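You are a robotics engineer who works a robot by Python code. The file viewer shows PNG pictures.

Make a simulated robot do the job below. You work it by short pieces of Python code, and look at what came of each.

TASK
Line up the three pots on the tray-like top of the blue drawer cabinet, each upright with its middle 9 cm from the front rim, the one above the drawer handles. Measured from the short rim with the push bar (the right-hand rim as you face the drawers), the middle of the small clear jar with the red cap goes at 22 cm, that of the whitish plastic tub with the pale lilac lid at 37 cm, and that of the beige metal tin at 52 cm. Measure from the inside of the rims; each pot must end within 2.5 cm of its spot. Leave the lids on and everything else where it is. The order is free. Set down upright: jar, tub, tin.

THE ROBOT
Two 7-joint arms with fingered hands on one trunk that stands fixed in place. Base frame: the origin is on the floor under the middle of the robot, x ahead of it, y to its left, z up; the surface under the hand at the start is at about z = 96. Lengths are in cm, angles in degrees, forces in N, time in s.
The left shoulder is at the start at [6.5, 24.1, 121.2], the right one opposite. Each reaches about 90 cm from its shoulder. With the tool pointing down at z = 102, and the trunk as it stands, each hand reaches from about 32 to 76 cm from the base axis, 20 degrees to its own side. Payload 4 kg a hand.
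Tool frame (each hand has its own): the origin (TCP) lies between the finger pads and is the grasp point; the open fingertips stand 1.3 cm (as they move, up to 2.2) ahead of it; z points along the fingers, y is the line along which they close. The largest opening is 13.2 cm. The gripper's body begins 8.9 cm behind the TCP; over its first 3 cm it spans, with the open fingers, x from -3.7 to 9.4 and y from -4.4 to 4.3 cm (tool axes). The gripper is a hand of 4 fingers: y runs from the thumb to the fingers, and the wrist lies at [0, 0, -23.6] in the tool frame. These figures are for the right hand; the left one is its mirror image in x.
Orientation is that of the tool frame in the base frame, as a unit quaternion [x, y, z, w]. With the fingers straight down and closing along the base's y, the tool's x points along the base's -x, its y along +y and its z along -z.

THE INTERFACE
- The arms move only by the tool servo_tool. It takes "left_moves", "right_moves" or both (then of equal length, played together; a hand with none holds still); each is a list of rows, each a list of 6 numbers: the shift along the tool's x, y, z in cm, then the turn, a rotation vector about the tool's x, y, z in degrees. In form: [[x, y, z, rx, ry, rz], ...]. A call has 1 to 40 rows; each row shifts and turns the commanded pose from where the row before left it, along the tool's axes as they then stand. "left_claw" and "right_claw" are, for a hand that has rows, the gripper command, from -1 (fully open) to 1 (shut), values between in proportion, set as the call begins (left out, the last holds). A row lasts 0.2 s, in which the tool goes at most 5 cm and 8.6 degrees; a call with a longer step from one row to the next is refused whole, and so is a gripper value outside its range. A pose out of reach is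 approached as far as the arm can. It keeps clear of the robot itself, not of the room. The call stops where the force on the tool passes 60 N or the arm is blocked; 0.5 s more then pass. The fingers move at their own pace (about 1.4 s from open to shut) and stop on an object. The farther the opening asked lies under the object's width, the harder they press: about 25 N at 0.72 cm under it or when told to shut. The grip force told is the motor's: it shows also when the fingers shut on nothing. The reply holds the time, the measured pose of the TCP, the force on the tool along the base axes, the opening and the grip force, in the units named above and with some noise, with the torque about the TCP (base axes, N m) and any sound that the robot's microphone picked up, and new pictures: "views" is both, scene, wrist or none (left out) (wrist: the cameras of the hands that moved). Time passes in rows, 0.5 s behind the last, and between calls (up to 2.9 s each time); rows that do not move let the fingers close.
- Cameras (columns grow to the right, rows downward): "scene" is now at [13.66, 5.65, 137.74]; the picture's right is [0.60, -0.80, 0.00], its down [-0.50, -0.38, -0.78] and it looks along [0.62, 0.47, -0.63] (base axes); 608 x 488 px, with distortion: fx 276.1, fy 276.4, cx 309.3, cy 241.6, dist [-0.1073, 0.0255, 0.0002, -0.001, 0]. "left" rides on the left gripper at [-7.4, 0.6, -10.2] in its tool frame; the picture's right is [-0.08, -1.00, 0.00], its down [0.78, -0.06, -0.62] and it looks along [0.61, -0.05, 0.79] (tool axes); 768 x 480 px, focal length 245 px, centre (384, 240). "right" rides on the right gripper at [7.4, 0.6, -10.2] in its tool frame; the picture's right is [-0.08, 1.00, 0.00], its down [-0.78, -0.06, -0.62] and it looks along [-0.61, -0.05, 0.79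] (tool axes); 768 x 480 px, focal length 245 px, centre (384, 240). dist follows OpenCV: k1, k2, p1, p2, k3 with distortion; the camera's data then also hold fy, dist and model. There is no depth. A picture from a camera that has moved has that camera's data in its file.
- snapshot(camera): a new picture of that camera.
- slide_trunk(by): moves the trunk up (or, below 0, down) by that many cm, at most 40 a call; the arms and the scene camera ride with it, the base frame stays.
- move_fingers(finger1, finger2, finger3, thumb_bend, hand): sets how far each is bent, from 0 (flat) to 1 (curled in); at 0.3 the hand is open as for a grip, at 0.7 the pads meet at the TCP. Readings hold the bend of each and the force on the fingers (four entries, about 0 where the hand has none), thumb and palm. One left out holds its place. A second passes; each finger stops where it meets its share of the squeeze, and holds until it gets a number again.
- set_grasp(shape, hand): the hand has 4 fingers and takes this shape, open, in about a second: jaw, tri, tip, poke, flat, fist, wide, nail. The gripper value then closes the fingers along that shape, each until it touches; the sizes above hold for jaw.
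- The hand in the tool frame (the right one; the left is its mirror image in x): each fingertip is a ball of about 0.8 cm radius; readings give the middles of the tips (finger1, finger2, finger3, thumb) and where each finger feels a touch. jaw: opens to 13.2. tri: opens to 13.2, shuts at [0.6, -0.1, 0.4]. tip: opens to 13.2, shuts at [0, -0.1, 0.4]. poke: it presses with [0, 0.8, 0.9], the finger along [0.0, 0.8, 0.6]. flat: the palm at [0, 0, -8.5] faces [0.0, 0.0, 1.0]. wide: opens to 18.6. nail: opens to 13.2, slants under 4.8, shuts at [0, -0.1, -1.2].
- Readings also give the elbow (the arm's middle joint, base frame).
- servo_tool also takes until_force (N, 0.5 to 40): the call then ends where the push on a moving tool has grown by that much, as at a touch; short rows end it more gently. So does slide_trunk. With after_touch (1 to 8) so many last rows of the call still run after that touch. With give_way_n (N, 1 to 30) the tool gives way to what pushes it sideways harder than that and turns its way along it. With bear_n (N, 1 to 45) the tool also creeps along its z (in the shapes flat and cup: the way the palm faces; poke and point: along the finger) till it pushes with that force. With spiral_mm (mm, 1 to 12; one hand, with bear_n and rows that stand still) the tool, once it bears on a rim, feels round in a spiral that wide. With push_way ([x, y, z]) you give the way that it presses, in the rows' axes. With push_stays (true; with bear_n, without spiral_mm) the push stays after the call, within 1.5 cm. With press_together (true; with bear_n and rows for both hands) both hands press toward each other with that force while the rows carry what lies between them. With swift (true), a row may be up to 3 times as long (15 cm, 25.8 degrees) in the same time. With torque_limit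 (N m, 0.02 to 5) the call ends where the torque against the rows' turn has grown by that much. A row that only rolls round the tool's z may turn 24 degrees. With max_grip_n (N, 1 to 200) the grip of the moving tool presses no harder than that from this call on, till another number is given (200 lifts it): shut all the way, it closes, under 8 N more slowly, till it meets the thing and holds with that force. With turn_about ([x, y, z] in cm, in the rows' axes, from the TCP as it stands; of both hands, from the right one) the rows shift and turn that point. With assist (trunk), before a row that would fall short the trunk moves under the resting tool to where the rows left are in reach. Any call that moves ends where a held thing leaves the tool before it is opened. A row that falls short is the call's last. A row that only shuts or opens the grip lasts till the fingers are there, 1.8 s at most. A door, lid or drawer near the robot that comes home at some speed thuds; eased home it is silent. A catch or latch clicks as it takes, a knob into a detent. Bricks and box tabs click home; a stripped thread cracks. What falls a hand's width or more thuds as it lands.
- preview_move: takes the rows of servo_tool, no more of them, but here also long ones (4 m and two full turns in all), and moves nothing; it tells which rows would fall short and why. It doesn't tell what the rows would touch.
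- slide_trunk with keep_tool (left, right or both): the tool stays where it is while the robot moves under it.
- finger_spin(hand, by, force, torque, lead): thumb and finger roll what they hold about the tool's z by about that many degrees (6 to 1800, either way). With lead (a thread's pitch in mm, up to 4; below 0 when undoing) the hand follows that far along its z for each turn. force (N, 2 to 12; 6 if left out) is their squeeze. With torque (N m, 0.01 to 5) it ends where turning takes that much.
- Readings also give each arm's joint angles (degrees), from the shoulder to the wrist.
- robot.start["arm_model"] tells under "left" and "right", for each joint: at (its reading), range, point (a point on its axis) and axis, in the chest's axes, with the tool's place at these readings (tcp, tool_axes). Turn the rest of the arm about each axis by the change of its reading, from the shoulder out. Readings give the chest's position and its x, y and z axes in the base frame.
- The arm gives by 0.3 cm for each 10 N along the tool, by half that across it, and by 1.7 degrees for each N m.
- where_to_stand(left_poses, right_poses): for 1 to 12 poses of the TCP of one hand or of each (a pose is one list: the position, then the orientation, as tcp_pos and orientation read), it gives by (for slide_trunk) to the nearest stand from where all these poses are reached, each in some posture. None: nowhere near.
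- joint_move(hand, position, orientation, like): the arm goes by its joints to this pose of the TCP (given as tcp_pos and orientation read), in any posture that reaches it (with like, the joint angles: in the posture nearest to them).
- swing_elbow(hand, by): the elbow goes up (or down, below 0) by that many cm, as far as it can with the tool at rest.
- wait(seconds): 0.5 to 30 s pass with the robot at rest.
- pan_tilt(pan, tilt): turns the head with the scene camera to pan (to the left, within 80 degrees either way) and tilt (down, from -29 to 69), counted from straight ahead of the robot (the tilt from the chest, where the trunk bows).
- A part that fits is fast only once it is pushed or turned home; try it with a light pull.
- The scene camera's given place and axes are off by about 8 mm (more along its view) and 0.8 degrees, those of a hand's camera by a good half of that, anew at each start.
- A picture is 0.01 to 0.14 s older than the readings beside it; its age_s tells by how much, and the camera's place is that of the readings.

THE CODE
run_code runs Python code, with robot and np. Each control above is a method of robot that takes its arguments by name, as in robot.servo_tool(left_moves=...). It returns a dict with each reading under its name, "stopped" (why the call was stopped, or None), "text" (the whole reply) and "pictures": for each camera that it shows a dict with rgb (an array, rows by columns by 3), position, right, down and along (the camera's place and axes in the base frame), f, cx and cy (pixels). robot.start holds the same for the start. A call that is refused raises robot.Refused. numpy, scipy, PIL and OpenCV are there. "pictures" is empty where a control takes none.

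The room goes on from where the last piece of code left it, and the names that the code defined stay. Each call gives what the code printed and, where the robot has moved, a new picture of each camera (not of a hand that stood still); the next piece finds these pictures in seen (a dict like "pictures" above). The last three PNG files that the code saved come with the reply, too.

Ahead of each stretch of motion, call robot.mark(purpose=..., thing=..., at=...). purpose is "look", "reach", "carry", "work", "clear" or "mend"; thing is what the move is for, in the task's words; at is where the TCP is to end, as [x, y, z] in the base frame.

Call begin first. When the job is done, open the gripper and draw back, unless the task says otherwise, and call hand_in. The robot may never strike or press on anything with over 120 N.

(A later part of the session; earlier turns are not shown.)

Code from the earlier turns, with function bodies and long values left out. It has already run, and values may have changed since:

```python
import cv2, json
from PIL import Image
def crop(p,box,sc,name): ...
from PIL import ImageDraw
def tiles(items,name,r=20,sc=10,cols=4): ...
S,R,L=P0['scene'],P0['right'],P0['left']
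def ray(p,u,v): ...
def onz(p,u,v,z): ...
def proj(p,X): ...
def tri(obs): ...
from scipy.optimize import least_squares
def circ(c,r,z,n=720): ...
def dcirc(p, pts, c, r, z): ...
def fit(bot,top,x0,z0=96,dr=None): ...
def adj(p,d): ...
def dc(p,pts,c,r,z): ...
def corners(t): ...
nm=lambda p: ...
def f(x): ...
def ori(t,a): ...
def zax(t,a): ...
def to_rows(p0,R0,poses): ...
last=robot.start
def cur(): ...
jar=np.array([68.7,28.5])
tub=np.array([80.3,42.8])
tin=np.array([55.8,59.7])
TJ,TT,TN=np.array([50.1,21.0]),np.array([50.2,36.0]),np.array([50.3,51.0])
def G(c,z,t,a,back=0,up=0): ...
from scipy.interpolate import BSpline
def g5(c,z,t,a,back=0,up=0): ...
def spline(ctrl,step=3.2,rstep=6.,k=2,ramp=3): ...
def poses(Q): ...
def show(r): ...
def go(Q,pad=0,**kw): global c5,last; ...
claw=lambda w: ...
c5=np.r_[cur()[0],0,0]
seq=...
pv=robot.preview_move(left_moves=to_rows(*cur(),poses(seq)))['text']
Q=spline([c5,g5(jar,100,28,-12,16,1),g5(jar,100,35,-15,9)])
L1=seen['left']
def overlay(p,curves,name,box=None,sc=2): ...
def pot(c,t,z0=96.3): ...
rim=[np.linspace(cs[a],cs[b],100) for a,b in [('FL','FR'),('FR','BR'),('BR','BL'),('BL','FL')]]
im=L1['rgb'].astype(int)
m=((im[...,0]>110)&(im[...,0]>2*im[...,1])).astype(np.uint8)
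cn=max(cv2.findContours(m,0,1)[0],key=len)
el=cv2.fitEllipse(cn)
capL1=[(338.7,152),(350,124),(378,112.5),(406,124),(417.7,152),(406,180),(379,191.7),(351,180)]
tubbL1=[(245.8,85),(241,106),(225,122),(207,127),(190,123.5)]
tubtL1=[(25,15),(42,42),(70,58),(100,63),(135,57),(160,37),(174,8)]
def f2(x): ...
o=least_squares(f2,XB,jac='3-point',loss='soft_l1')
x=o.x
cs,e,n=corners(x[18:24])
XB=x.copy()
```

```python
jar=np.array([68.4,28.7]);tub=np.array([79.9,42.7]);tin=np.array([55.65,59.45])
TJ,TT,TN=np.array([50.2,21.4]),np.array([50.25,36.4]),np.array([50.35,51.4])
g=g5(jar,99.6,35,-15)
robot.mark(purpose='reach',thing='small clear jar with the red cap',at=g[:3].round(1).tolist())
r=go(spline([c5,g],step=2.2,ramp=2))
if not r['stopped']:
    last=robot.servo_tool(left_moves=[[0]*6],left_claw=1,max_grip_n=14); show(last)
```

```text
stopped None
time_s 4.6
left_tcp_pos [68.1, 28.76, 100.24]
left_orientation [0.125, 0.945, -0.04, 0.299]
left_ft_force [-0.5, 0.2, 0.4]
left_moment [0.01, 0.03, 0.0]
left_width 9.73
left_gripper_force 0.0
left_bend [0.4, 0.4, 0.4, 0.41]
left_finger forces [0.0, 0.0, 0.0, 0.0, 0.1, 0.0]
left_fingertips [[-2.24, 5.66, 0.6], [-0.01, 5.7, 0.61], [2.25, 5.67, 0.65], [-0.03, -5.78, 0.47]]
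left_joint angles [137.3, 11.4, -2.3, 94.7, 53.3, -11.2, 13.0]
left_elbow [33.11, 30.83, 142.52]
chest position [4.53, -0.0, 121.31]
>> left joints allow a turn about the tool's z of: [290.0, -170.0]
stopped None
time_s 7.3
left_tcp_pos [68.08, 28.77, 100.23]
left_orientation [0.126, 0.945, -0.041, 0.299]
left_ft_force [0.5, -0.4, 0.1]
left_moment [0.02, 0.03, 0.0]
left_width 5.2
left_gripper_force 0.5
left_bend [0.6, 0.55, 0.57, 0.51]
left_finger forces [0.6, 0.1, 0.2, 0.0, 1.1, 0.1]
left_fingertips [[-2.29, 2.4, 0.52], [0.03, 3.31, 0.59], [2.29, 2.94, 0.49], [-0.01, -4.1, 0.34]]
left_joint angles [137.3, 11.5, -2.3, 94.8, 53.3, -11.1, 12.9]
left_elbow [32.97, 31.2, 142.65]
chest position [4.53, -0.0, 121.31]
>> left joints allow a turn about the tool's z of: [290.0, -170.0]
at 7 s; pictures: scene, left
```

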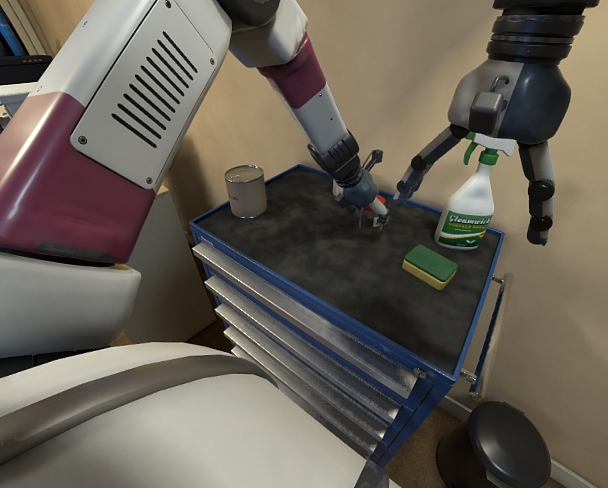

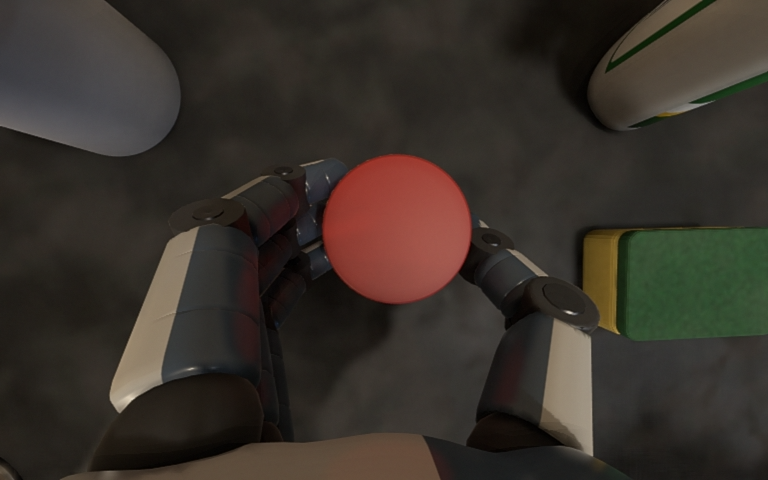

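```python
r=robot.snapshot(camera='left'); print(r['text'])
def capfit(p,z=None,rad=2.51):
    im=p['rgb'].astype(int); m=((im[...,0]>80)&(im[...,0]>1.7*im[...,1])).astype(np.uint8)
    cn=max(cv2.findContours(m,0,1)[0],key=len)[:,0,:]; q=adj(p,XB[6:12])
    X=np.array([onz(q,u,v,z) for u,v in cn[::4]])[:,:2]
    s=np.linalg.lstsq(np.c_[2*X,np.ones(len(X))],(X**2).sum(1),rcond=None)[0]
    return s[:2],np.sqrt(s[2]+s[:2]@s[:2])
print(capfit(r['pictures']['left'],104.46))
```

```text
taken
(array([68.15, 28.24]), np.float64(2.474803980130849))
at 7 s; pictures: none, as the robot has not moved
```

```python
robot.mark(purpose='carry',thing='small clear jar with the red cap',at=g5(TJ,99.6,35,-30)[:3].round(1).tolist())
b=c5.copy()
Q=np.array([b,b+[0,0,.5,0,0],b+[0,0,1.5,0,0],b+[0,0,2.5,0,0]])
r=go(Q)
```

```text
stopped None
time_s 8.6
left_tcp_pos [68.08, 28.77, 102.46]
left_orientation [0.122, 0.946, -0.039, 0.298]
left_ft_force [0.0, -0.2, -1.8]
left_moment [-0.01, 0.0, -0.01]
left_width 4.88
left_gripper_force 14.2
left_bend [0.61, 0.56, 0.58, 0.52]
left_finger forces [4.5, 4.2, 4.2, 0.0, 13.3, 0.1]
left_fingertips [[-2.33, 2.26, 0.53], [0.0, 3.27, 0.54], [2.28, 2.79, 0.49], [0.06, -3.89, 0.27]]
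left_joint angles [139.9, 8.6, -5.1, 94.9, 53.1, -14.4, 15.9]
left_elbow [32.28, 29.49, 143.67]
chest position [4.53, -0.0, 121.31]
>> left joints allow a turn about the tool's z of: [290.0, -170.0]
at 9 s; pictures: scene, left
```

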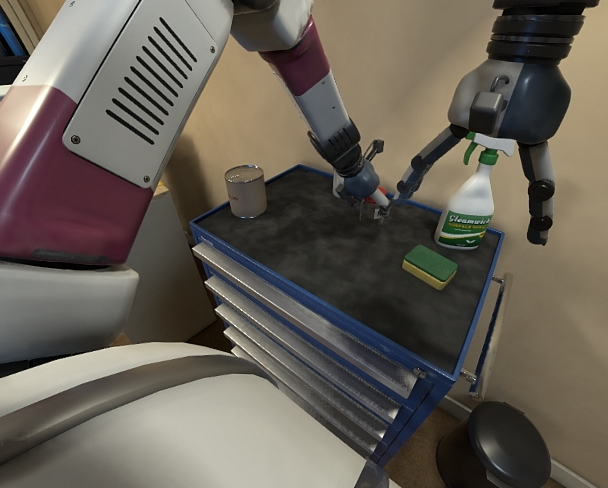

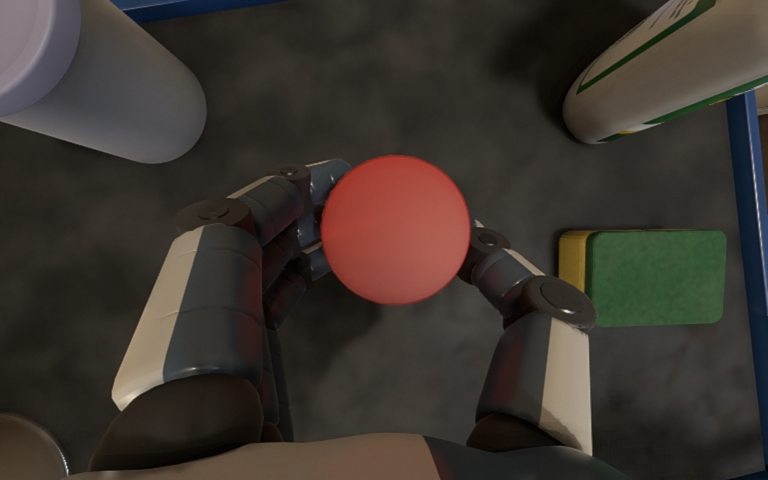

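```python
end=np.array([50.25,21.9,100.2,35,-30])
robot.mark(purpose='carry',thing='small clear jar with the red cap',at=end[:3].tolist())
Q=spline([c5,c5+[-3,-1,1.5,0,-2],end+[1,.4,4,0,1],end+[0,0,1.0,0,0]],step=3.0)
print(Q)
r=go(Q)
if not r['stopped']:
    Q=np.array([end+[0,0,dz,0,0] for dz in (.7,.45,.2,0,-.2,-.4,-.6)])
    r=go(Q,until_force=2.5)
```

```text
[[ 67.28  28.52 102.94  35.   -15.55]
 [ 65.65  27.93 103.43  35.   -16.77]
 [ 63.15  26.99 103.86  35.   -18.77]
 [ 60.63  26.02 104.07  35.   -20.87]
 [ 58.12  25.03 104.15  35.   -23.04]
 [ 55.6   24.03 104.04  35.   -25.22]
 [ 53.13  23.05 103.57  35.   -27.39]
 [ 51.42  22.36 102.75  35.   -28.92]
 [ 50.53  22.01 101.8   35.   -29.73]
 [ 50.25  21.9  101.2   35.   -30.  ]]
stopped None
time_s 11.0
left_tcp_pos [50.35, 21.97, 101.1]
left_orientation [0.248, 0.921, -0.077, 0.291]
left_ft_force [-0.4, 0.7, -0.5]
left_moment [0.03, 0.01, -0.04]
left_width 4.87
left_gripper_force 14.0
left_bend [0.61, 0.56, 0.58, 0.52]
left_finger forces [4.7, 4.2, 4.3, 0.0, 13.0, 0.0]
left_fingertips [[-2.33, 2.26, 0.53], [0.0, 3.27, 0.54], [2.28, 2.79, 0.49], [0.06, -3.89, 0.27]]
left_joint angles [153.8, 32.4, 8.5, 132.3, 40.7, 11.6, 1.2]
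left_elbow [23.61, 42.2, 144.97]
chest position [4.54, -0.0, 121.31]
>> left joints allow a turn about the tool's z of: [300.0, -220.0]
stopped stopped in row 7 (left hand): the force on the tool changed by as much as was asked; the commanded pose now lies on the row's line, as far along as the tool got
time_s 12.9
left_tcp_pos [50.16, 21.97, 100.15]
left_orientation [0.248, 0.921, -0.077, 0.291]
left_ft_force [1.3, -0.2, 0.1]
left_moment [0.03, -0.02, 0.0]
left_width 4.87
left_gripper_force 14.1
left_bend [0.61, 0.56, 0.58, 0.52]
left_finger forces [4.9, 4.3, 4.5, 0.1, 13.5, 0.1]
left_fingertips [[-2.22, 2.19, 0.45], [0.04, 3.05, 0.5], [2.27, 2.72, 0.52], [0.06, -3.89, 0.27]]
left_joint angles [151.9, 34.2, 9.5, 132.6, 39.2, 13.6, 1.2]
left_elbow [23.98, 43.04, 144.24]
chest position [4.52, -0.0, 121.31]
>> left joints allow a turn about the tool's z of: [300.0, -220.0]
>> stopped in row 7 (left hand): the force on the tool changed by as much as was asked; the commanded pose now lies on the row's line, as far along as the tool got
at 13 s; pictures: scene, left
```

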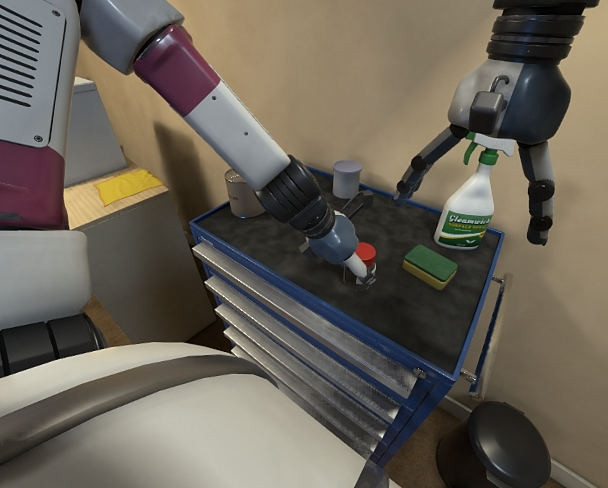

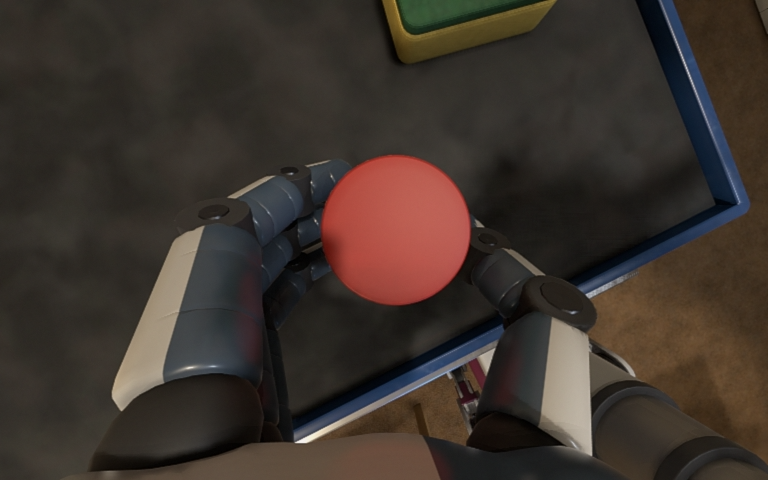

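```python
L2=seen['left']; q=adj(L2,XB[6:12])
print(capfit(L2,104.4))
print('corner',onz(q,737,203,97.3),onz(q,716,204,96.3))
overlay(q,[np.linspace(cs[a],cs[b],150) for a,b in [('FL','FR'),('FR','BR')]],'a.png')
pre=g5(tub,100.3,42,3,10,1.5)
c5=np.r_[cur()[0],35,-30]
Qn=spline([c5,c5+np.r_[-3*zax(35,-30)+[0,0,5],0,0],np.array([50,27,111,36,-20]),np.array([62,39,112,40,-3]),pre],step=3.2)
print(Qn); print(robot.preview_move(left_moves=to_rows(*cur(),poses(Qn)))['text'])
```

```text
(array([50.01, 21.46]), np.float64(2.5167931309014353))
corner [41.08 -0.31 97.3 ] [41.11 -0.32 96.3 ]
[[ 49.97  22.09 101.12  35.   -29.98]
 [ 49.62  22.39 103.06  35.02 -29.77]
 [ 49.23  23.06 105.94  35.11 -28.87]
 [ 49.18  24.3  108.64  35.36 -26.43]
 [ 50.22  26.52 110.22  35.94 -21.68]
 [ 52.02  28.79 110.9   36.63 -17.79]
 [ 54.02  30.98 111.28  37.33 -14.43]
 [ 56.11  33.11 111.51  38.04 -11.35]
 [ 58.34  35.09 111.59  38.73  -8.5 ]
 [ 60.75  36.84 111.51  39.39  -5.9 ]
 [ 63.3   38.38 111.28  40.02  -3.55]
 [ 65.94  39.72 110.94  40.62  -1.43]
 [ 68.66  40.88 110.5   41.2    0.48]
 [ 70.73  41.65 110.11  41.61   1.79]
 [ 72.12  42.11 109.83  41.87   2.61]
 [ 72.82  42.33 109.68  42.     3.  ]]
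every row is in reach
left fingertips at the last pose, as now bent (base frame): [[74.7, 44.7, 110.7], [73.0, 45.5, 109.2], [71.3, 45.0, 107.6], [73.2, 38.5, 109.3]]
at 13 s; pictures: scene, a.png
```

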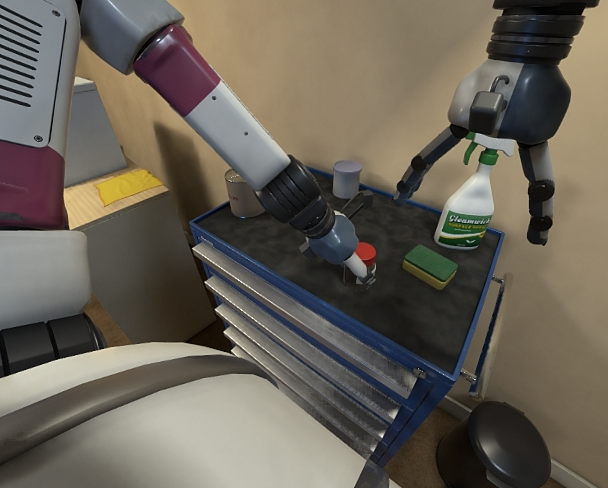

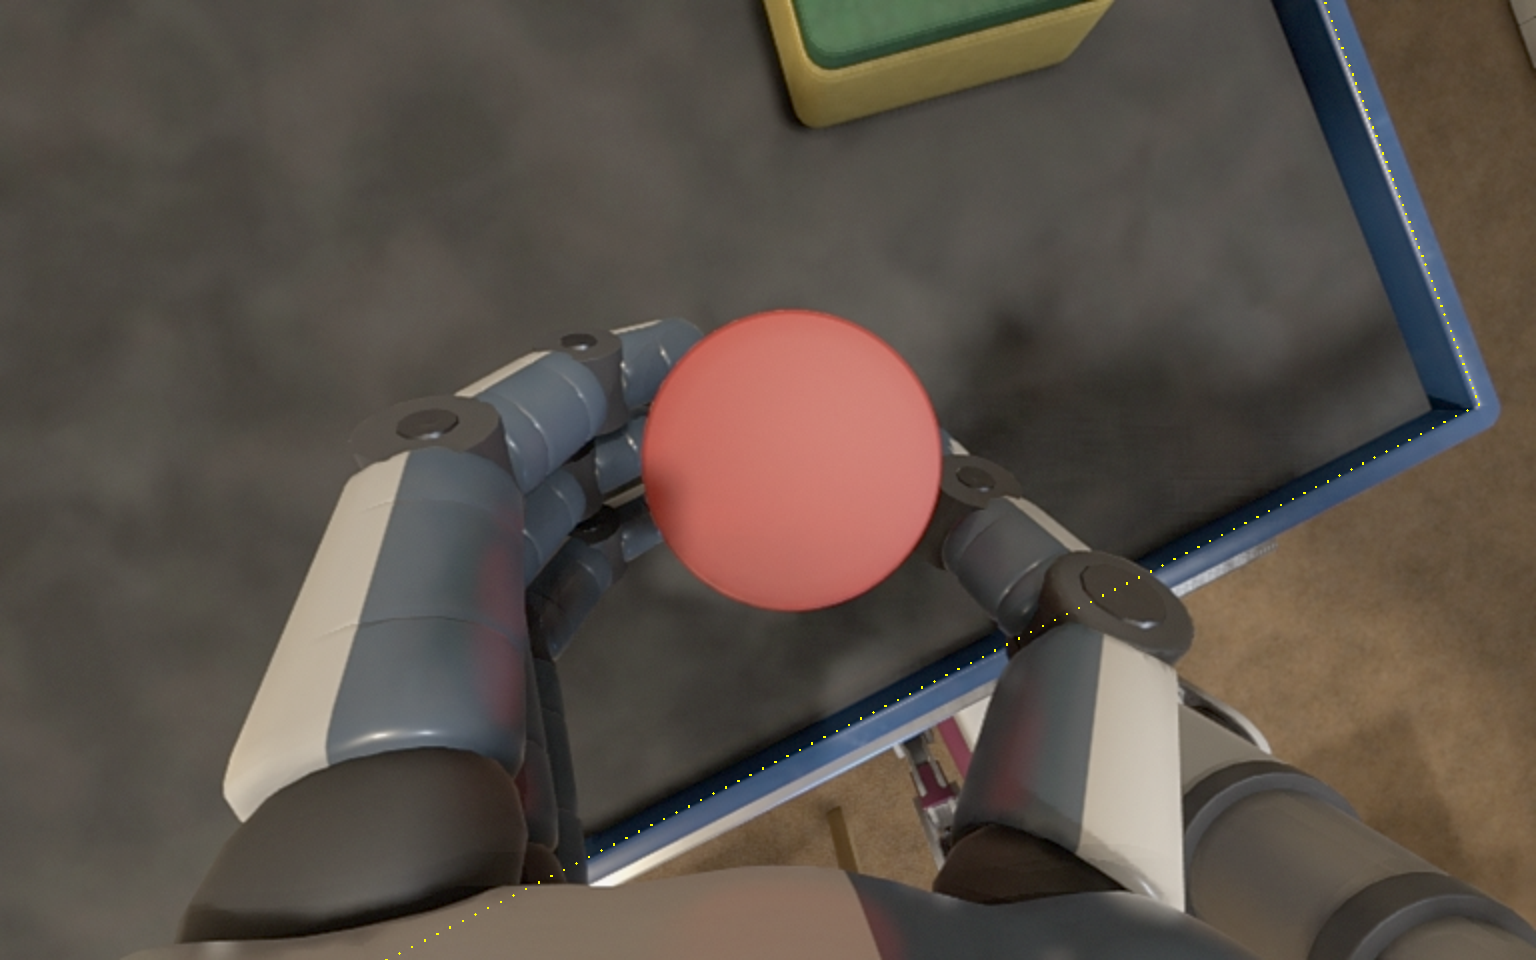

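```python
robot.mark(purpose='clear',thing='small clear jar with the red cap',at=Qn[3,:3].round(1).tolist())
last=robot.servo_tool(left_moves=[[0]*6],left_claw=claw(9.5)); show(last)
if last['left_width']>8.5:
    robot.mark(purpose='reach',thing='whitish plastic tub with the pale lilac lid',at=pre[:3].round(1).tolist())
    r=go(Qn,left_claw=claw(12.2))
```

```text
stopped None
time_s 14.4
left_tcp_pos [50.16, 21.97, 100.14]
left_orientation [0.248, 0.921, -0.077, 0.29]
left_ft_force [-0.3, 0.2, 0.1]
left_moment [-0.02, -0.02, -0.01]
left_width 9.31
left_gripper_force 0.1
left_bend [0.42, 0.42, 0.41, 0.42]
left_finger forces [0.0, 0.0, 0.0, 0.0, 0.0, 0.0]
left_fingertips [[-2.3, 5.53, 0.62], [0.01, 5.45, 0.56], [2.31, 5.5, 0.46], [0.0, -5.63, 0.39]]
left_joint angles [151.8, 34.2, 9.5, 132.6, 39.2, 13.6, 1.2]
left_elbow [23.98, 43.04, 144.24]
chest position [4.53, -0.0, 121.31]
>> left joints allow a turn about the tool's z of: [300.0, -220.0]
stopped None
time_s 18.5
left_tcp_pos [72.66, 42.35, 109.41]
left_orientation [-0.026, 0.934, 0.01, 0.357]
left_ft_force [0.1, 0.0, 0.4]
left_moment [-0.03, 0.01, -0.01]
left_width 12.19
left_gripper_force 0.1
left_bend [0.33, 0.33, 0.33, 0.33]
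left_finger forces [0.1, 0.0, 0.0, 0.0, 0.0, 0.1]
left_fingertips [[-2.28, 6.92, 0.69], [0.01, 6.99, 0.54], [2.33, 6.89, 0.57], [0.0, -7.12, 0.3]]
left_joint angles [136.4, 1.6, -28.5, 82.5, 73.1, -27.7, 19.1]
left_elbow [33.59, 26.79, 142.33]
chest position [4.6, 0.05, 121.27]
>> left joints allow a turn about the tool's z of: [290.0, -150.0]
at 18 s; pictures: scene, left
```

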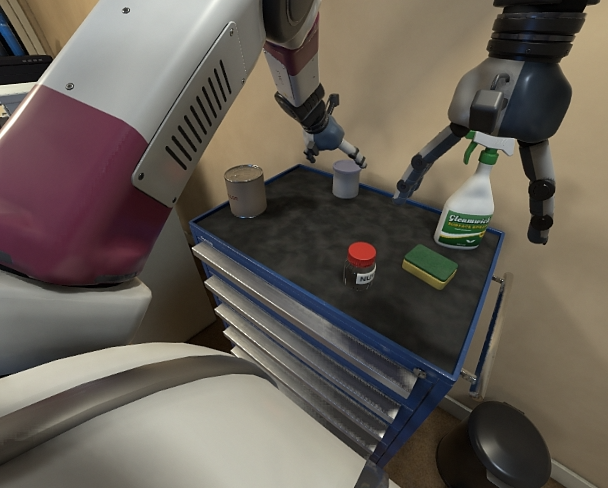

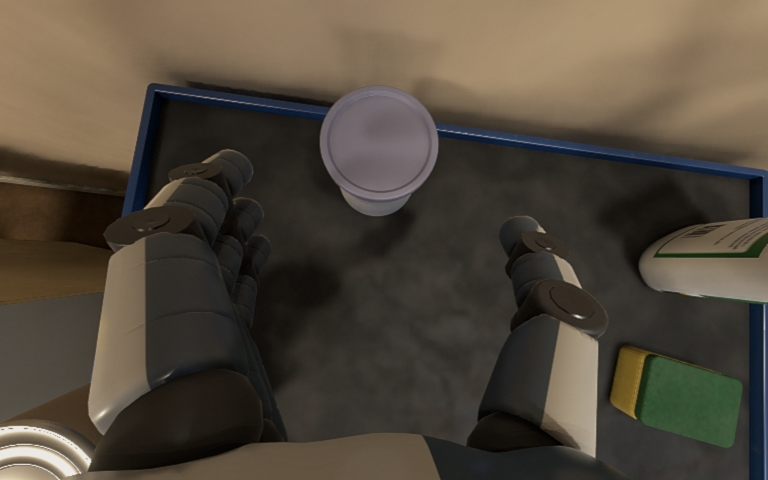

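```python
L3=seen['left']; q=adj(L3,XB[6:12])
overlay(q,pot(tub,XB[30:35])+pot(tin,XB[25:30])+[np.linspace(cs[a],cs[b],100) for a,b in [('FL','FR'),('FR','BR'),('BR','BL'),('BL','FL')]],'a.png')
tiles([(L3,380,150)],'b.png',r=75,sc=6)
g=g5(tub,100.3,42,3); print(g)
print(robot.preview_move(left_moves=to_rows(*cur(),poses([g])))['text'])
```

```text
[ 79.5   42.68 100.75  42.     3.  ]
every row is in reach
left fingertips at the last pose, as now bent (base frame): [[81.4, 49.7, 102.0], [79.6, 49.7, 100.5], [78.0, 49.6, 98.9], [80.2, 35.7, 100.7]]
at 18 s; pictures: scene, a.png, b.png
```

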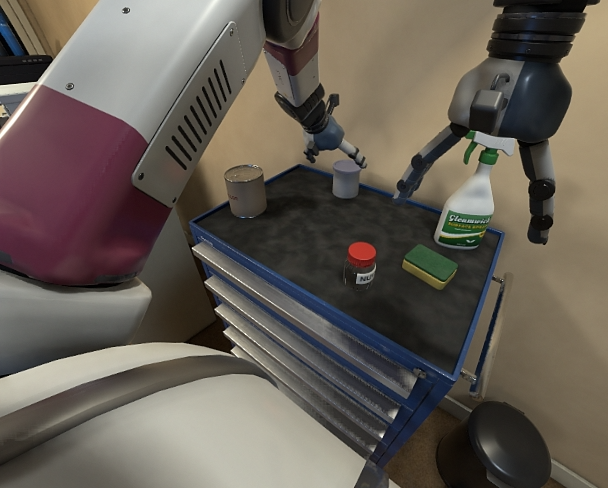

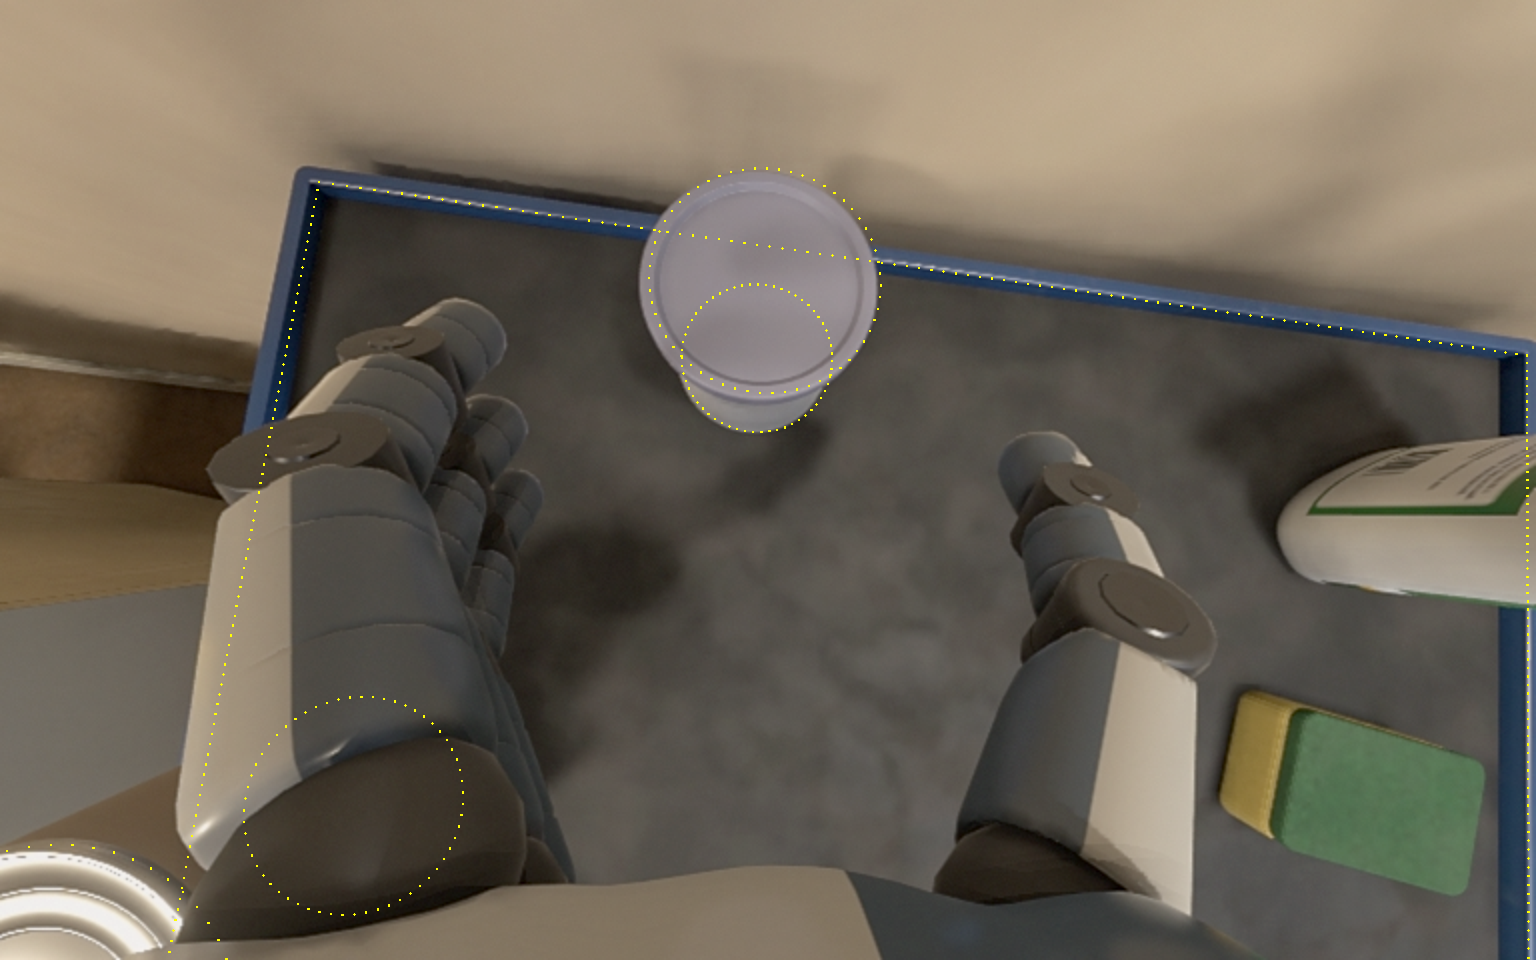

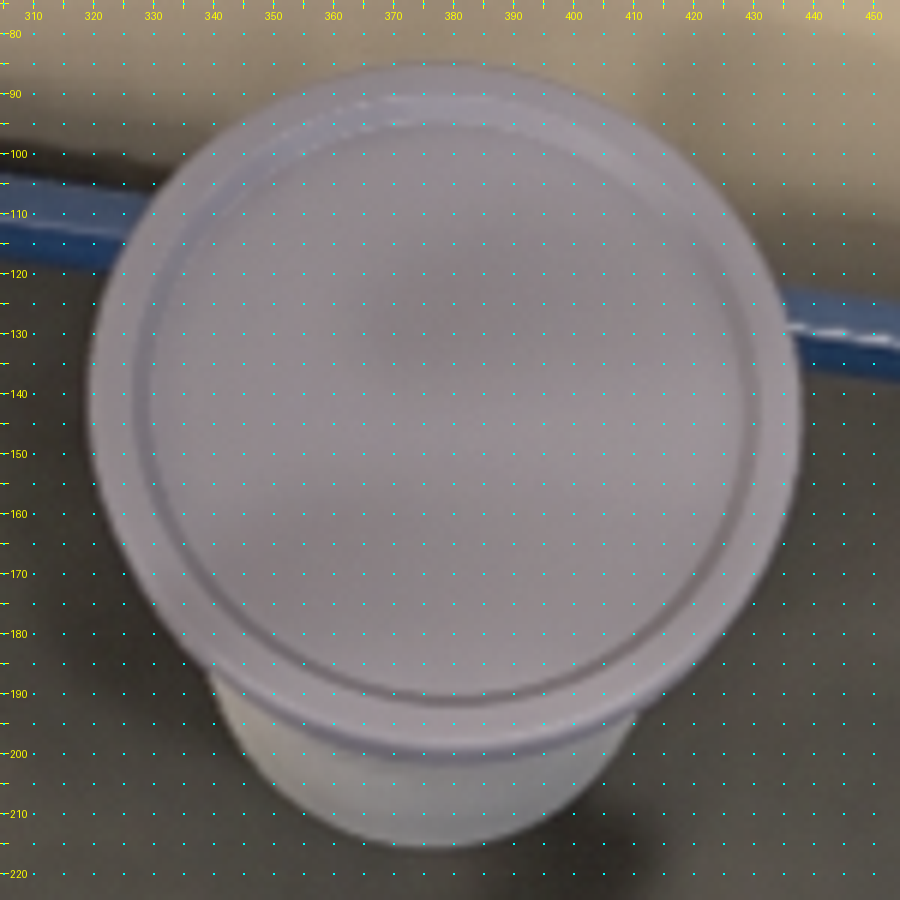

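```python
tub=np.array([79.85,42.85]); g=g5(tub,100.0,42,3)
robot.mark(purpose='reach',thing='whitish plastic tub with the pale lilac lid',at=g[:3].round(1).tolist())
r=go(spline([c5,g5(tub,100.0,42,3,4.5),g],step=2.4,ramp=2))
if not r['stopped']:
    last=robot.servo_tool(left_moves=[[0]*6],left_claw=1,max_grip_n=14); show(last)
```

```text
stopped None
time_s 20.2
left_tcp_pos [79.62, 43.08, 100.58]
left_orientation [-0.026, 0.934, 0.01, 0.357]
left_ft_force [-0.8, 0.1, 0.4]
left_moment [-0.02, 0.01, -0.06]
left_width 12.19
left_gripper_force 0.0
left_bend [0.33, 0.33, 0.33, 0.33]
left_finger forces [0.0, 0.1, 0.1, 0.0, 0.1, 0.1]
left_fingertips [[-2.28, 6.92, 0.69], [0.01, 6.99, 0.54], [2.33, 6.89, 0.57], [0.0, -7.12, 0.3]]
left_joint angles [117.4, 5.1, -27.6, 60.5, 71.2, -27.2, 27.6]
left_elbow [38.59, 28.44, 132.43]
chest position [4.63, 0.05, 121.27]
>> left joints allow a turn about the tool's z of: [280.0, -140.0]
stopped None
time_s 23.3
left_tcp_pos [79.61, 43.07, 100.6]
left_orientation [-0.026, 0.934, 0.01, 0.357]
left_ft_force [-0.2, -0.1, 0.4]
left_moment [-0.01, 0.03, -0.02]
left_width 7.33
left_gripper_force 10.0
left_bend [0.51, 0.47, 0.48, 0.47]
left_finger forces [0.8, 0.0, 0.1, 0.0, 0.4, 0.0]
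left_fingertips [[-2.31, 3.79, 0.56], [-0.03, 4.59, 0.53], [2.3, 4.42, 0.59], [0.06, -4.89, 0.45]]
left_joint angles [117.5, 5.1, -27.5, 60.7, 71.3, -27.1, 27.4]
left_elbow [39.01, 28.41, 132.42]
chest position [4.62, 0.04, 121.27]
>> left joints allow a turn about the tool's z of: [280.0, -140.0]
at 23 s; pictures: scene, left
```

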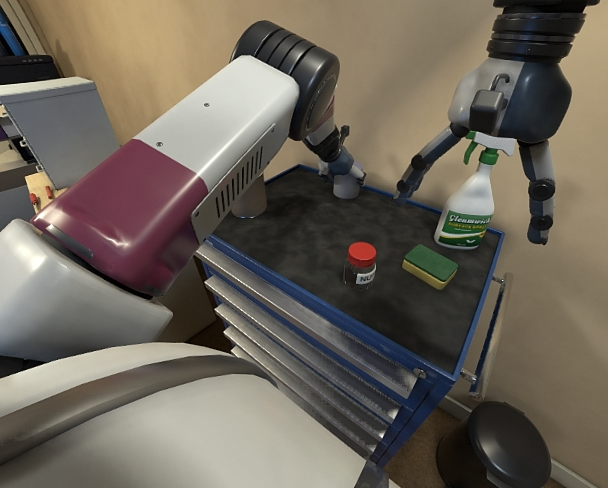

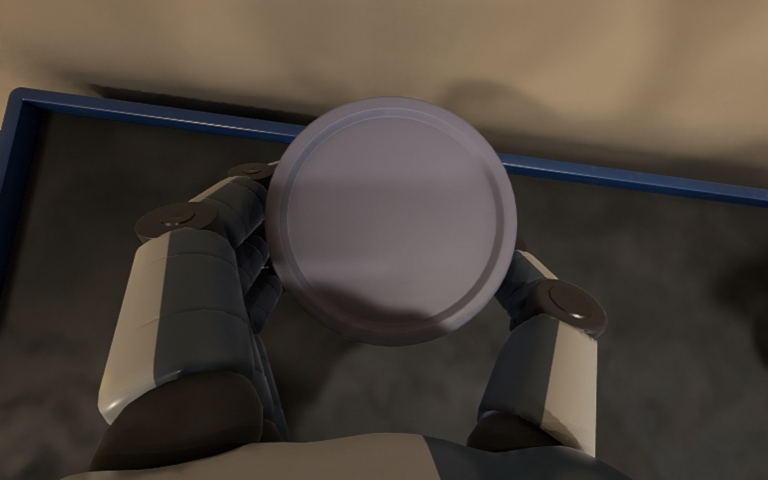

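```python
L4=seen['left']
def cfit(p,pts,z):
    q=adj(p,XB[6:12]); X=np.array([onz(q,u,v,z) for u,v in pts])[:,:2]
    s=np.linalg.lstsq(np.c_[2*X,np.ones(len(X))],(X**2).sum(1),rcond=None)[0]
    return s[:2],np.sqrt(s[2]+s[:2]@s[:2])
print(cfit(L4,[(266,218),(390,96),(517,222),(392,346)],105.0))
zpick=last['left_tcp_pos'][2]; b=np.r_[cur()[0],42,3]
robot.mark(purpose='carry',thing='whitish plastic tub with the pale lilac lid',at=g5(TT,100.1,42,-5)[:3].round(1).tolist())
r=go(np.array([b,b+[0,0,.5,0,0],b+[-.1,0,1.5,0,0],b+[-.4,0,2.5,0,0]]))
```

```text
(array([79.7 , 42.63]), np.float64(4.164861067681905))
stopped None
time_s 24.6
left_tcp_pos [79.27, 43.01, 103.12]
left_orientation [-0.02, 0.933, 0.008, 0.358]
left_ft_force [0.9, 0.4, -2.8]
left_moment [-0.03, 0.0, -0.01]
left_width 6.87
left_gripper_force 13.8
left_bend [0.52, 0.49, 0.5, 0.48]
left_finger forces [5.1, 4.5, 4.1, 0.0, 14.2, 0.0]
left_fingertips [[-2.26, 3.84, 0.49], [-0.03, 4.18, 0.53], [2.4, 4.3, 0.41], [0.01, -4.56, 0.21]]
left_joint angles [120.3, 4.4, -28.4, 62.2, 69.8, -28.7, 28.4]
left_elbow [38.25, 28.2, 133.84]
chest position [4.64, 0.06, 121.27]
>> left joints allow a turn about the tool's z of: [280.0, -140.0]
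at 25 s; pictures: scene, left
```

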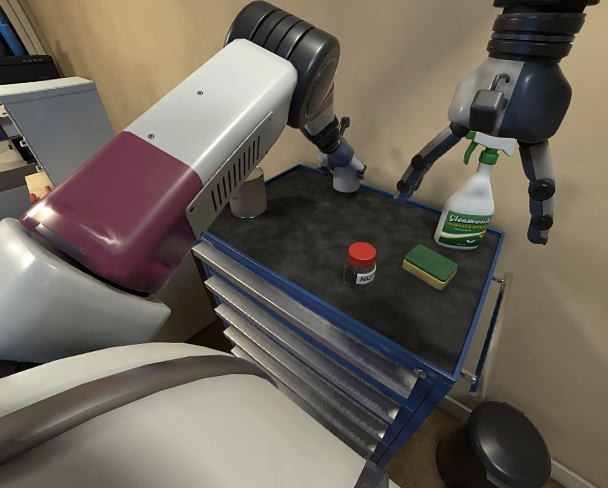

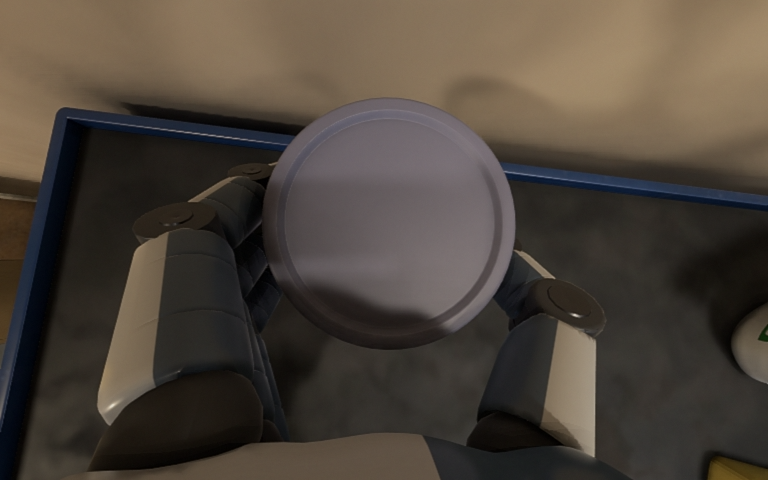

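```python
end=np.array([50.25,36.9,100.6,42,-8])
robot.mark(purpose='carry',thing='whitish plastic tub with the pale lilac lid',at=end[:3].tolist())
Q=spline([c5,c5+[-4,-.8,1.5,0,-1],end+[1.2,.2,4,0,.5],end+[0,0,1.0,0,0]],step=3.0)
pv=robot.preview_move(left_moves=to_rows(*cur(),poses(Q)))['text']; print(pv)
if 'every row' in pv:
    r=go(Q)
    if not r['stopped']:
        r=go(np.array([end+[0,0,dz,0,0] for dz in (.7,.45,.2,0,-.2,-.4,-.6,-.8)]),until_force=3)
```

```text
every row is in reach
left fingertips at the last pose, as now bent (base frame): [[52.7, 40.2, 102.7], [51.1, 40.9, 101.1], [49.4, 41.0, 99.6], [49.8, 32.1, 101.3]]
stopped None
time_s 27.7
left_tcp_pos [50.23, 36.72, 101.5]
left_orientation [0.063, 0.931, -0.024, 0.359]
left_ft_force [-0.8, 0.5, -2.7]
left_moment [0.01, 0.02, 0.03]
left_width 6.86
left_gripper_force 14.0
left_bend [0.52, 0.49, 0.5, 0.48]
left_finger forces [5.1, 4.5, 4.0, 0.0, 13.8, 0.0]
left_fingertips [[-2.26, 3.84, 0.49], [-0.03, 4.18, 0.53], [2.4, 4.3, 0.41], [0.01, -4.56, 0.21]]
left_joint angles [149.8, 4.8, -28.9, 133.6, 125.4, -40.2, -61.9]
left_elbow [27.7, 28.5, 148.1]
chest position [4.55, 0.08, 121.45]
>> left joints allow a turn about the tool's z of: [100.0, -290.0]
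stopped stopped in row 6 (left hand): the force on the tool changed by as much as was asked; the commanded pose now lies on the row's line, as far along as the tool got
time_s 29.5
left_tcp_pos [50.42, 36.86, 100.7]
left_orientation [0.063, 0.931, -0.024, 0.358]
left_ft_force [-0.5, -0.3, -1.6]
left_moment [-0.02, 0.06, 0.0]
left_width 6.85
left_gripper_force 14.2
left_bend [0.52, 0.49, 0.5, 0.48]
left_finger forces [5.1, 4.5, 5.3, 0.0, 14.4, 0.0]
left_fingertips [[-2.26, 3.84, 0.49], [-0.03, 4.18, 0.53], [2.25, 4.07, 0.56], [0.01, -4.56, 0.21]]
left_joint angles [148.1, 5.1, -28.8, 133.0, 126.3, -41.1, -62.6]
left_elbow [28.67, 28.58, 147.64]
chest position [4.54, 0.04, 121.45]
>> left joints allow a turn about the tool's z of: [100.0, -290.0]
>> stopped in row 6 (left hand): the force on the tool changed by as much as was asked; the commanded pose now lies on the row's line, as far along as the tool got
at 29 s; pictures: scene, left
```

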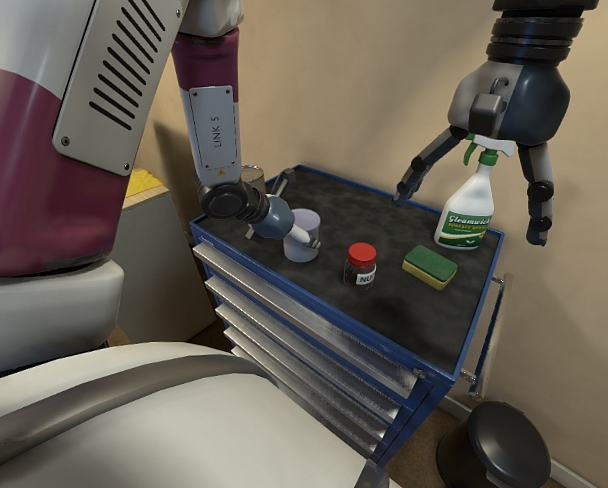

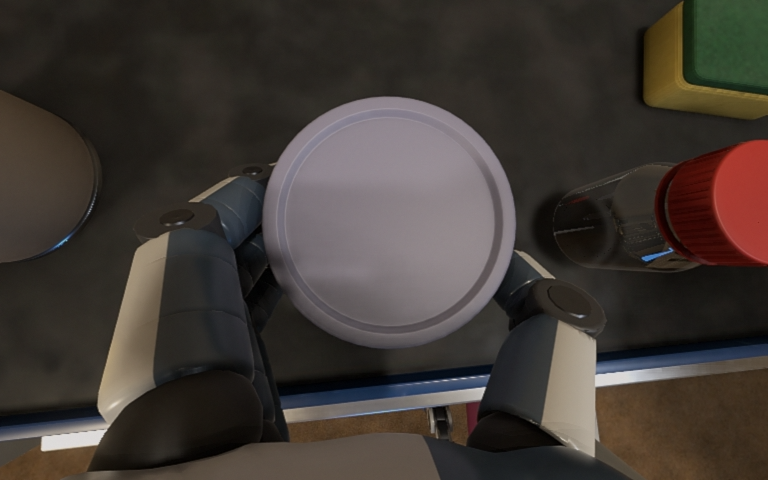

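```python
L5=seen['left']; q=adj(L5,XB[6:12])
print('tub',cfit(L5,[(263,219),(388,96),(515,222),(390,348)],105.1))
print('rim',onz(q,390,382,97.3),onz(q,700,350,97.3),onz(q,50,420,97.3))
overlay(q,pot(tin,XB[25:30])+pot(np.array([50.05,21.45]),XB[35:40])+[np.linspace(cs[a],cs[b],150) for a,b in [('FL','FR')]],'a.png')
cam=dict(position=np.array([-7.4,.6,-10.2]),right=np.array([-.078,-.997,0]),down=np.array([.785,-.06,-.617]),along=np.array([.615,-.049,.787]),f=245.2,cx=384,cy=240)
def onx(u,v,x):
    o,d=ray(cam,u,v); return o+d*(x-o[0])/d[0]
print('open fingers',[onx(u,v,-3.4) for u,v in [(148,220),(187,169),(170,400)]],'thumb',[onx(u,v,-1.2) for u,v in [(572,300),(549,243),(505,432)]])
for t,zc in [(35,102.5),(35,103),(40,102.5),(30,103)]:
    g=g5(tin,zc,t,0); X=ori(t,0).inv().apply(circ(tin,5.05,107.1,13)-g[:3]); print(t,zc); print(X[:7].T)
```

```text
tub (array([50.36, 36.55]), np.float64(4.187460858257275))
rim [41.3  36.76 97.3 ] [41.07 15.7  97.3 ] [41.36 56.33 97.3 ]
open fingers [array([-3.4 ,  6.45, -4.85]), array([-3.4 ,  7.43, -1.62]), array([-3.4 ,  3.22, -8.91])] thumb [array([-1.2 , -6.27, -4.92]), array([-1.2 , -7.21, -1.75]), array([-1.2 , -2.46, -8.62])]
35 102.5
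[[-6.78 -6.22 -4.71 -2.64 -0.57  0.94  1.5 ]
 [ 0.    2.52  4.37  5.05  4.37  2.52  0.  ]
 [-0.27 -0.66 -1.72 -3.17 -4.62 -5.68 -6.06]]
35 103
[[-6.49 -5.93 -4.42 -2.35 -0.28  1.23  1.79]
 [ 0.    2.52  4.37  5.05  4.37  2.52  0.  ]
 [ 0.14 -0.25 -1.31 -2.76 -4.21 -5.27 -5.66]]
40 102.5
[[-6.83 -6.31 -4.89 -2.96 -1.02  0.39  0.91]
 [ 0.    2.52  4.37  5.05  4.37  2.52  0.  ]
 [ 0.32 -0.11 -1.3  -2.92 -4.55 -5.73 -6.17]]
30 103
[[-6.42 -5.84 -4.24 -2.05  0.14  1.74  2.32]
 [ 0.    2.52  4.37  5.05  4.37  2.52  0.  ]
 [-0.43 -0.76 -1.69 -2.95 -4.21 -5.14 -5.48]]
at 29 s; pictures: a.png
```

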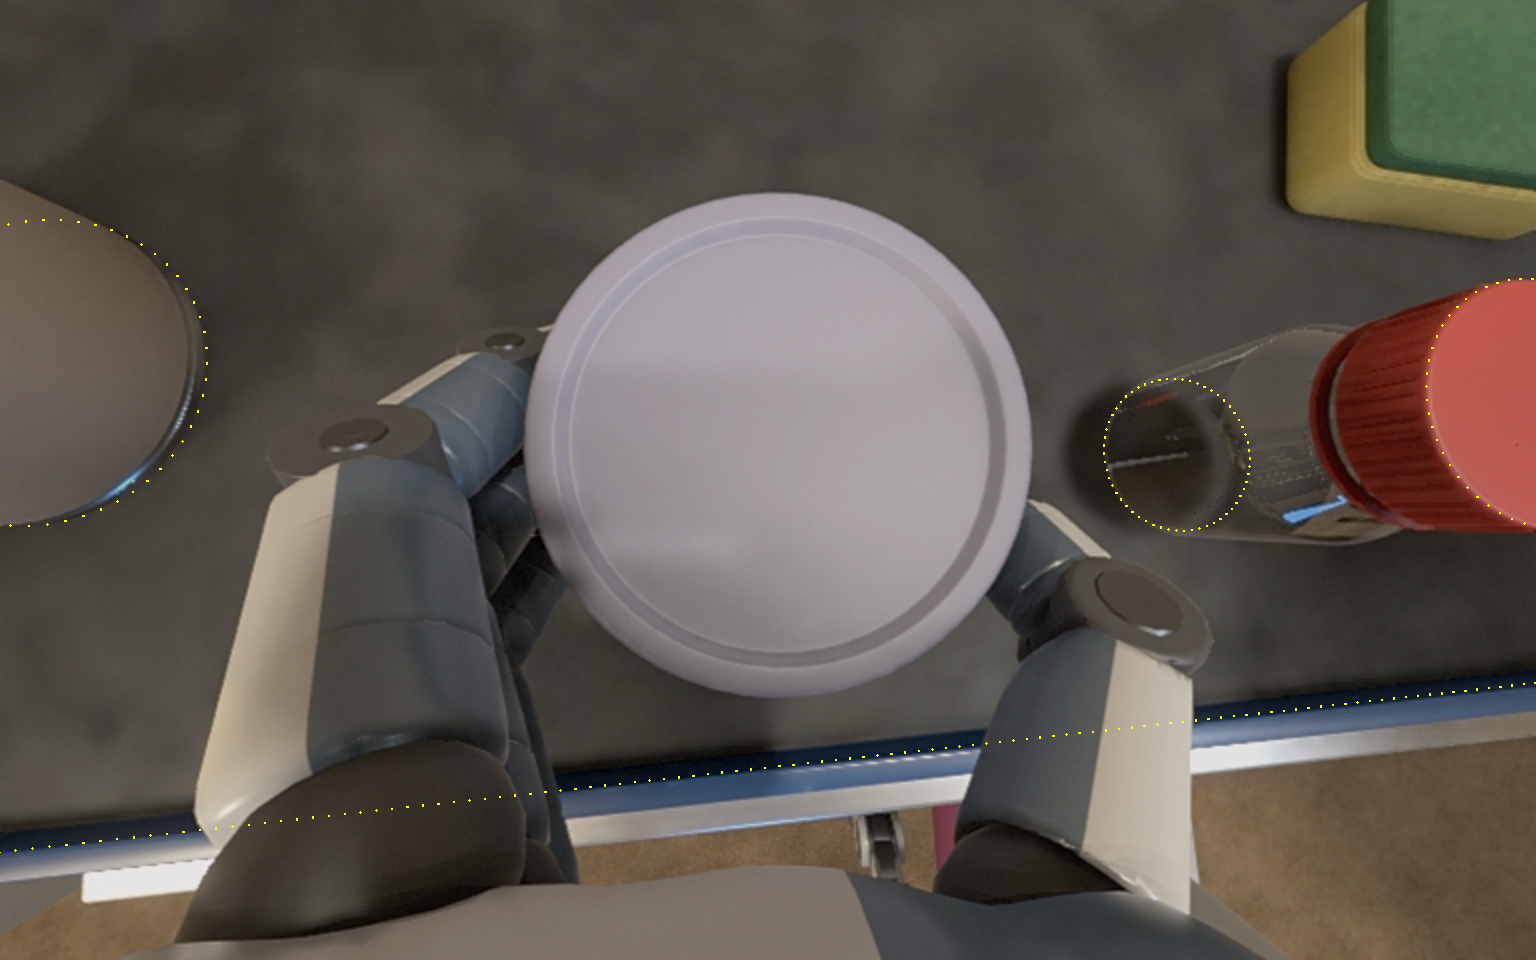

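```python
tin=np.array([55.65,59.5]); pre=g5(tin,103,37,6,10,1)
c5=np.r_[cur()[0],42,-8]
Qn=spline([c5,c5+[-2.8,.4,6.5,-1,0],np.array([46.5,39,113,37,-5]),np.array([46.5,55,113.5,36,4]),pre],step=3.2)
print(Qn); pv=robot.preview_move(left_moves=to_rows(*cur(),poses(Qn)))['text']; print(pv)
if 'every row' in pv:
    robot.mark(purpose='clear',thing='whitish plastic tub with the pale lilac lid',at=Qn[3,:3].round(1).tolist())
    last=robot.servo_tool(left_moves=[[0]*6],left_claw=claw(11.5)); show(last)
    if last['left_width']>10.5:
        robot.mark(purpose='reach',thing='beige metal tin',at=pre[:3].round(1).tolist())
        r=go(Qn,left_claw=-1)
```

```text
[[ 50.02  36.92 101.65  41.85  -7.99]
 [ 49.23  37.07 103.54  41.48  -7.92]
 [ 48.14  37.39 106.42  40.71  -7.61]
 [ 47.23  37.92 109.32  39.48  -6.85]
 [ 46.74  39.55 111.77  37.81  -5.13]
 [ 46.56  42.44 112.79  37.    -3.18]
 [ 46.51  45.51 113.18  36.61  -1.35]
 [ 46.53  48.59 113.29  36.41   0.39]
 [ 46.78  51.67 113.28  36.33   2.11]
 [ 47.39  54.69 113.12  36.41   3.78]
 [ 48.17  56.86 112.87  36.62   4.95]
 [ 48.88  58.21 112.62  36.85   5.67]
 [ 49.31  58.83 112.47  37.     6.  ]]
every row is in reach
left fingertips at the last pose, as now bent (base frame): [[51.0, 62.9, 113.3], [49.1, 63.2, 111.9], [47.3, 62.8, 110.6], [49.9, 54.3, 112.1]]
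stopped None
time_s 31.1
left_tcp_pos [50.42, 36.86, 100.7]
left_orientation [0.064, 0.931, -0.025, 0.359]
left_ft_force [-0.6, 0.6, 0.6]
left_moment [-0.02, 0.0, 0.01]
left_width 11.53
left_gripper_force 0.0
left_bend [0.35, 0.35, 0.35, 0.35]
left_finger forces [0.0, 0.0, 0.1, 0.0, 0.1, 0.0]
left_fingertips [[-2.24, 6.45, 0.47], [0.0, 6.62, 0.55], [2.3, 6.52, 0.57], [0.05, -6.83, 0.43]]
left_joint angles [148.1, 5.2, -28.8, 133.1, 126.4, -41.2, -62.7]
left_elbow [27.94, 28.64, 147.51]
chest position [4.54, 0.04, 121.45]
>> left joints allow a turn about the tool's z of: [100.0, -290.0]
stopped None
time_s 34.1
left_tcp_pos [49.32, 58.86, 112.46]
left_orientation [-0.048, 0.947, 0.018, 0.316]
left_ft_force [-0.6, 0.8, 1.1]
left_moment [-0.01, -0.03, 0.0]
left_width 13.18
left_gripper_force 0.1
left_bend [0.3, 0.3, 0.3, 0.27]
left_finger forces [0.0, 0.0, 0.0, 0.1, 0.0, 0.1]
left_fingertips [[-2.31, 7.37, 0.49], [0.01, 7.35, 0.49], [2.24, 7.36, 0.51], [-0.07, -7.56, 0.37]]
left_joint angles [149.9, 9.1, -57.6, 104.9, 77.6, -48.5, -9.6]
left_elbow [26.57, 32.29, 148.27]
chest position [4.54, 0.05, 121.43]
>> left joints allow a turn about the tool's z of: [180.0, -180.0]
at 34 s; pictures: scene, left
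```

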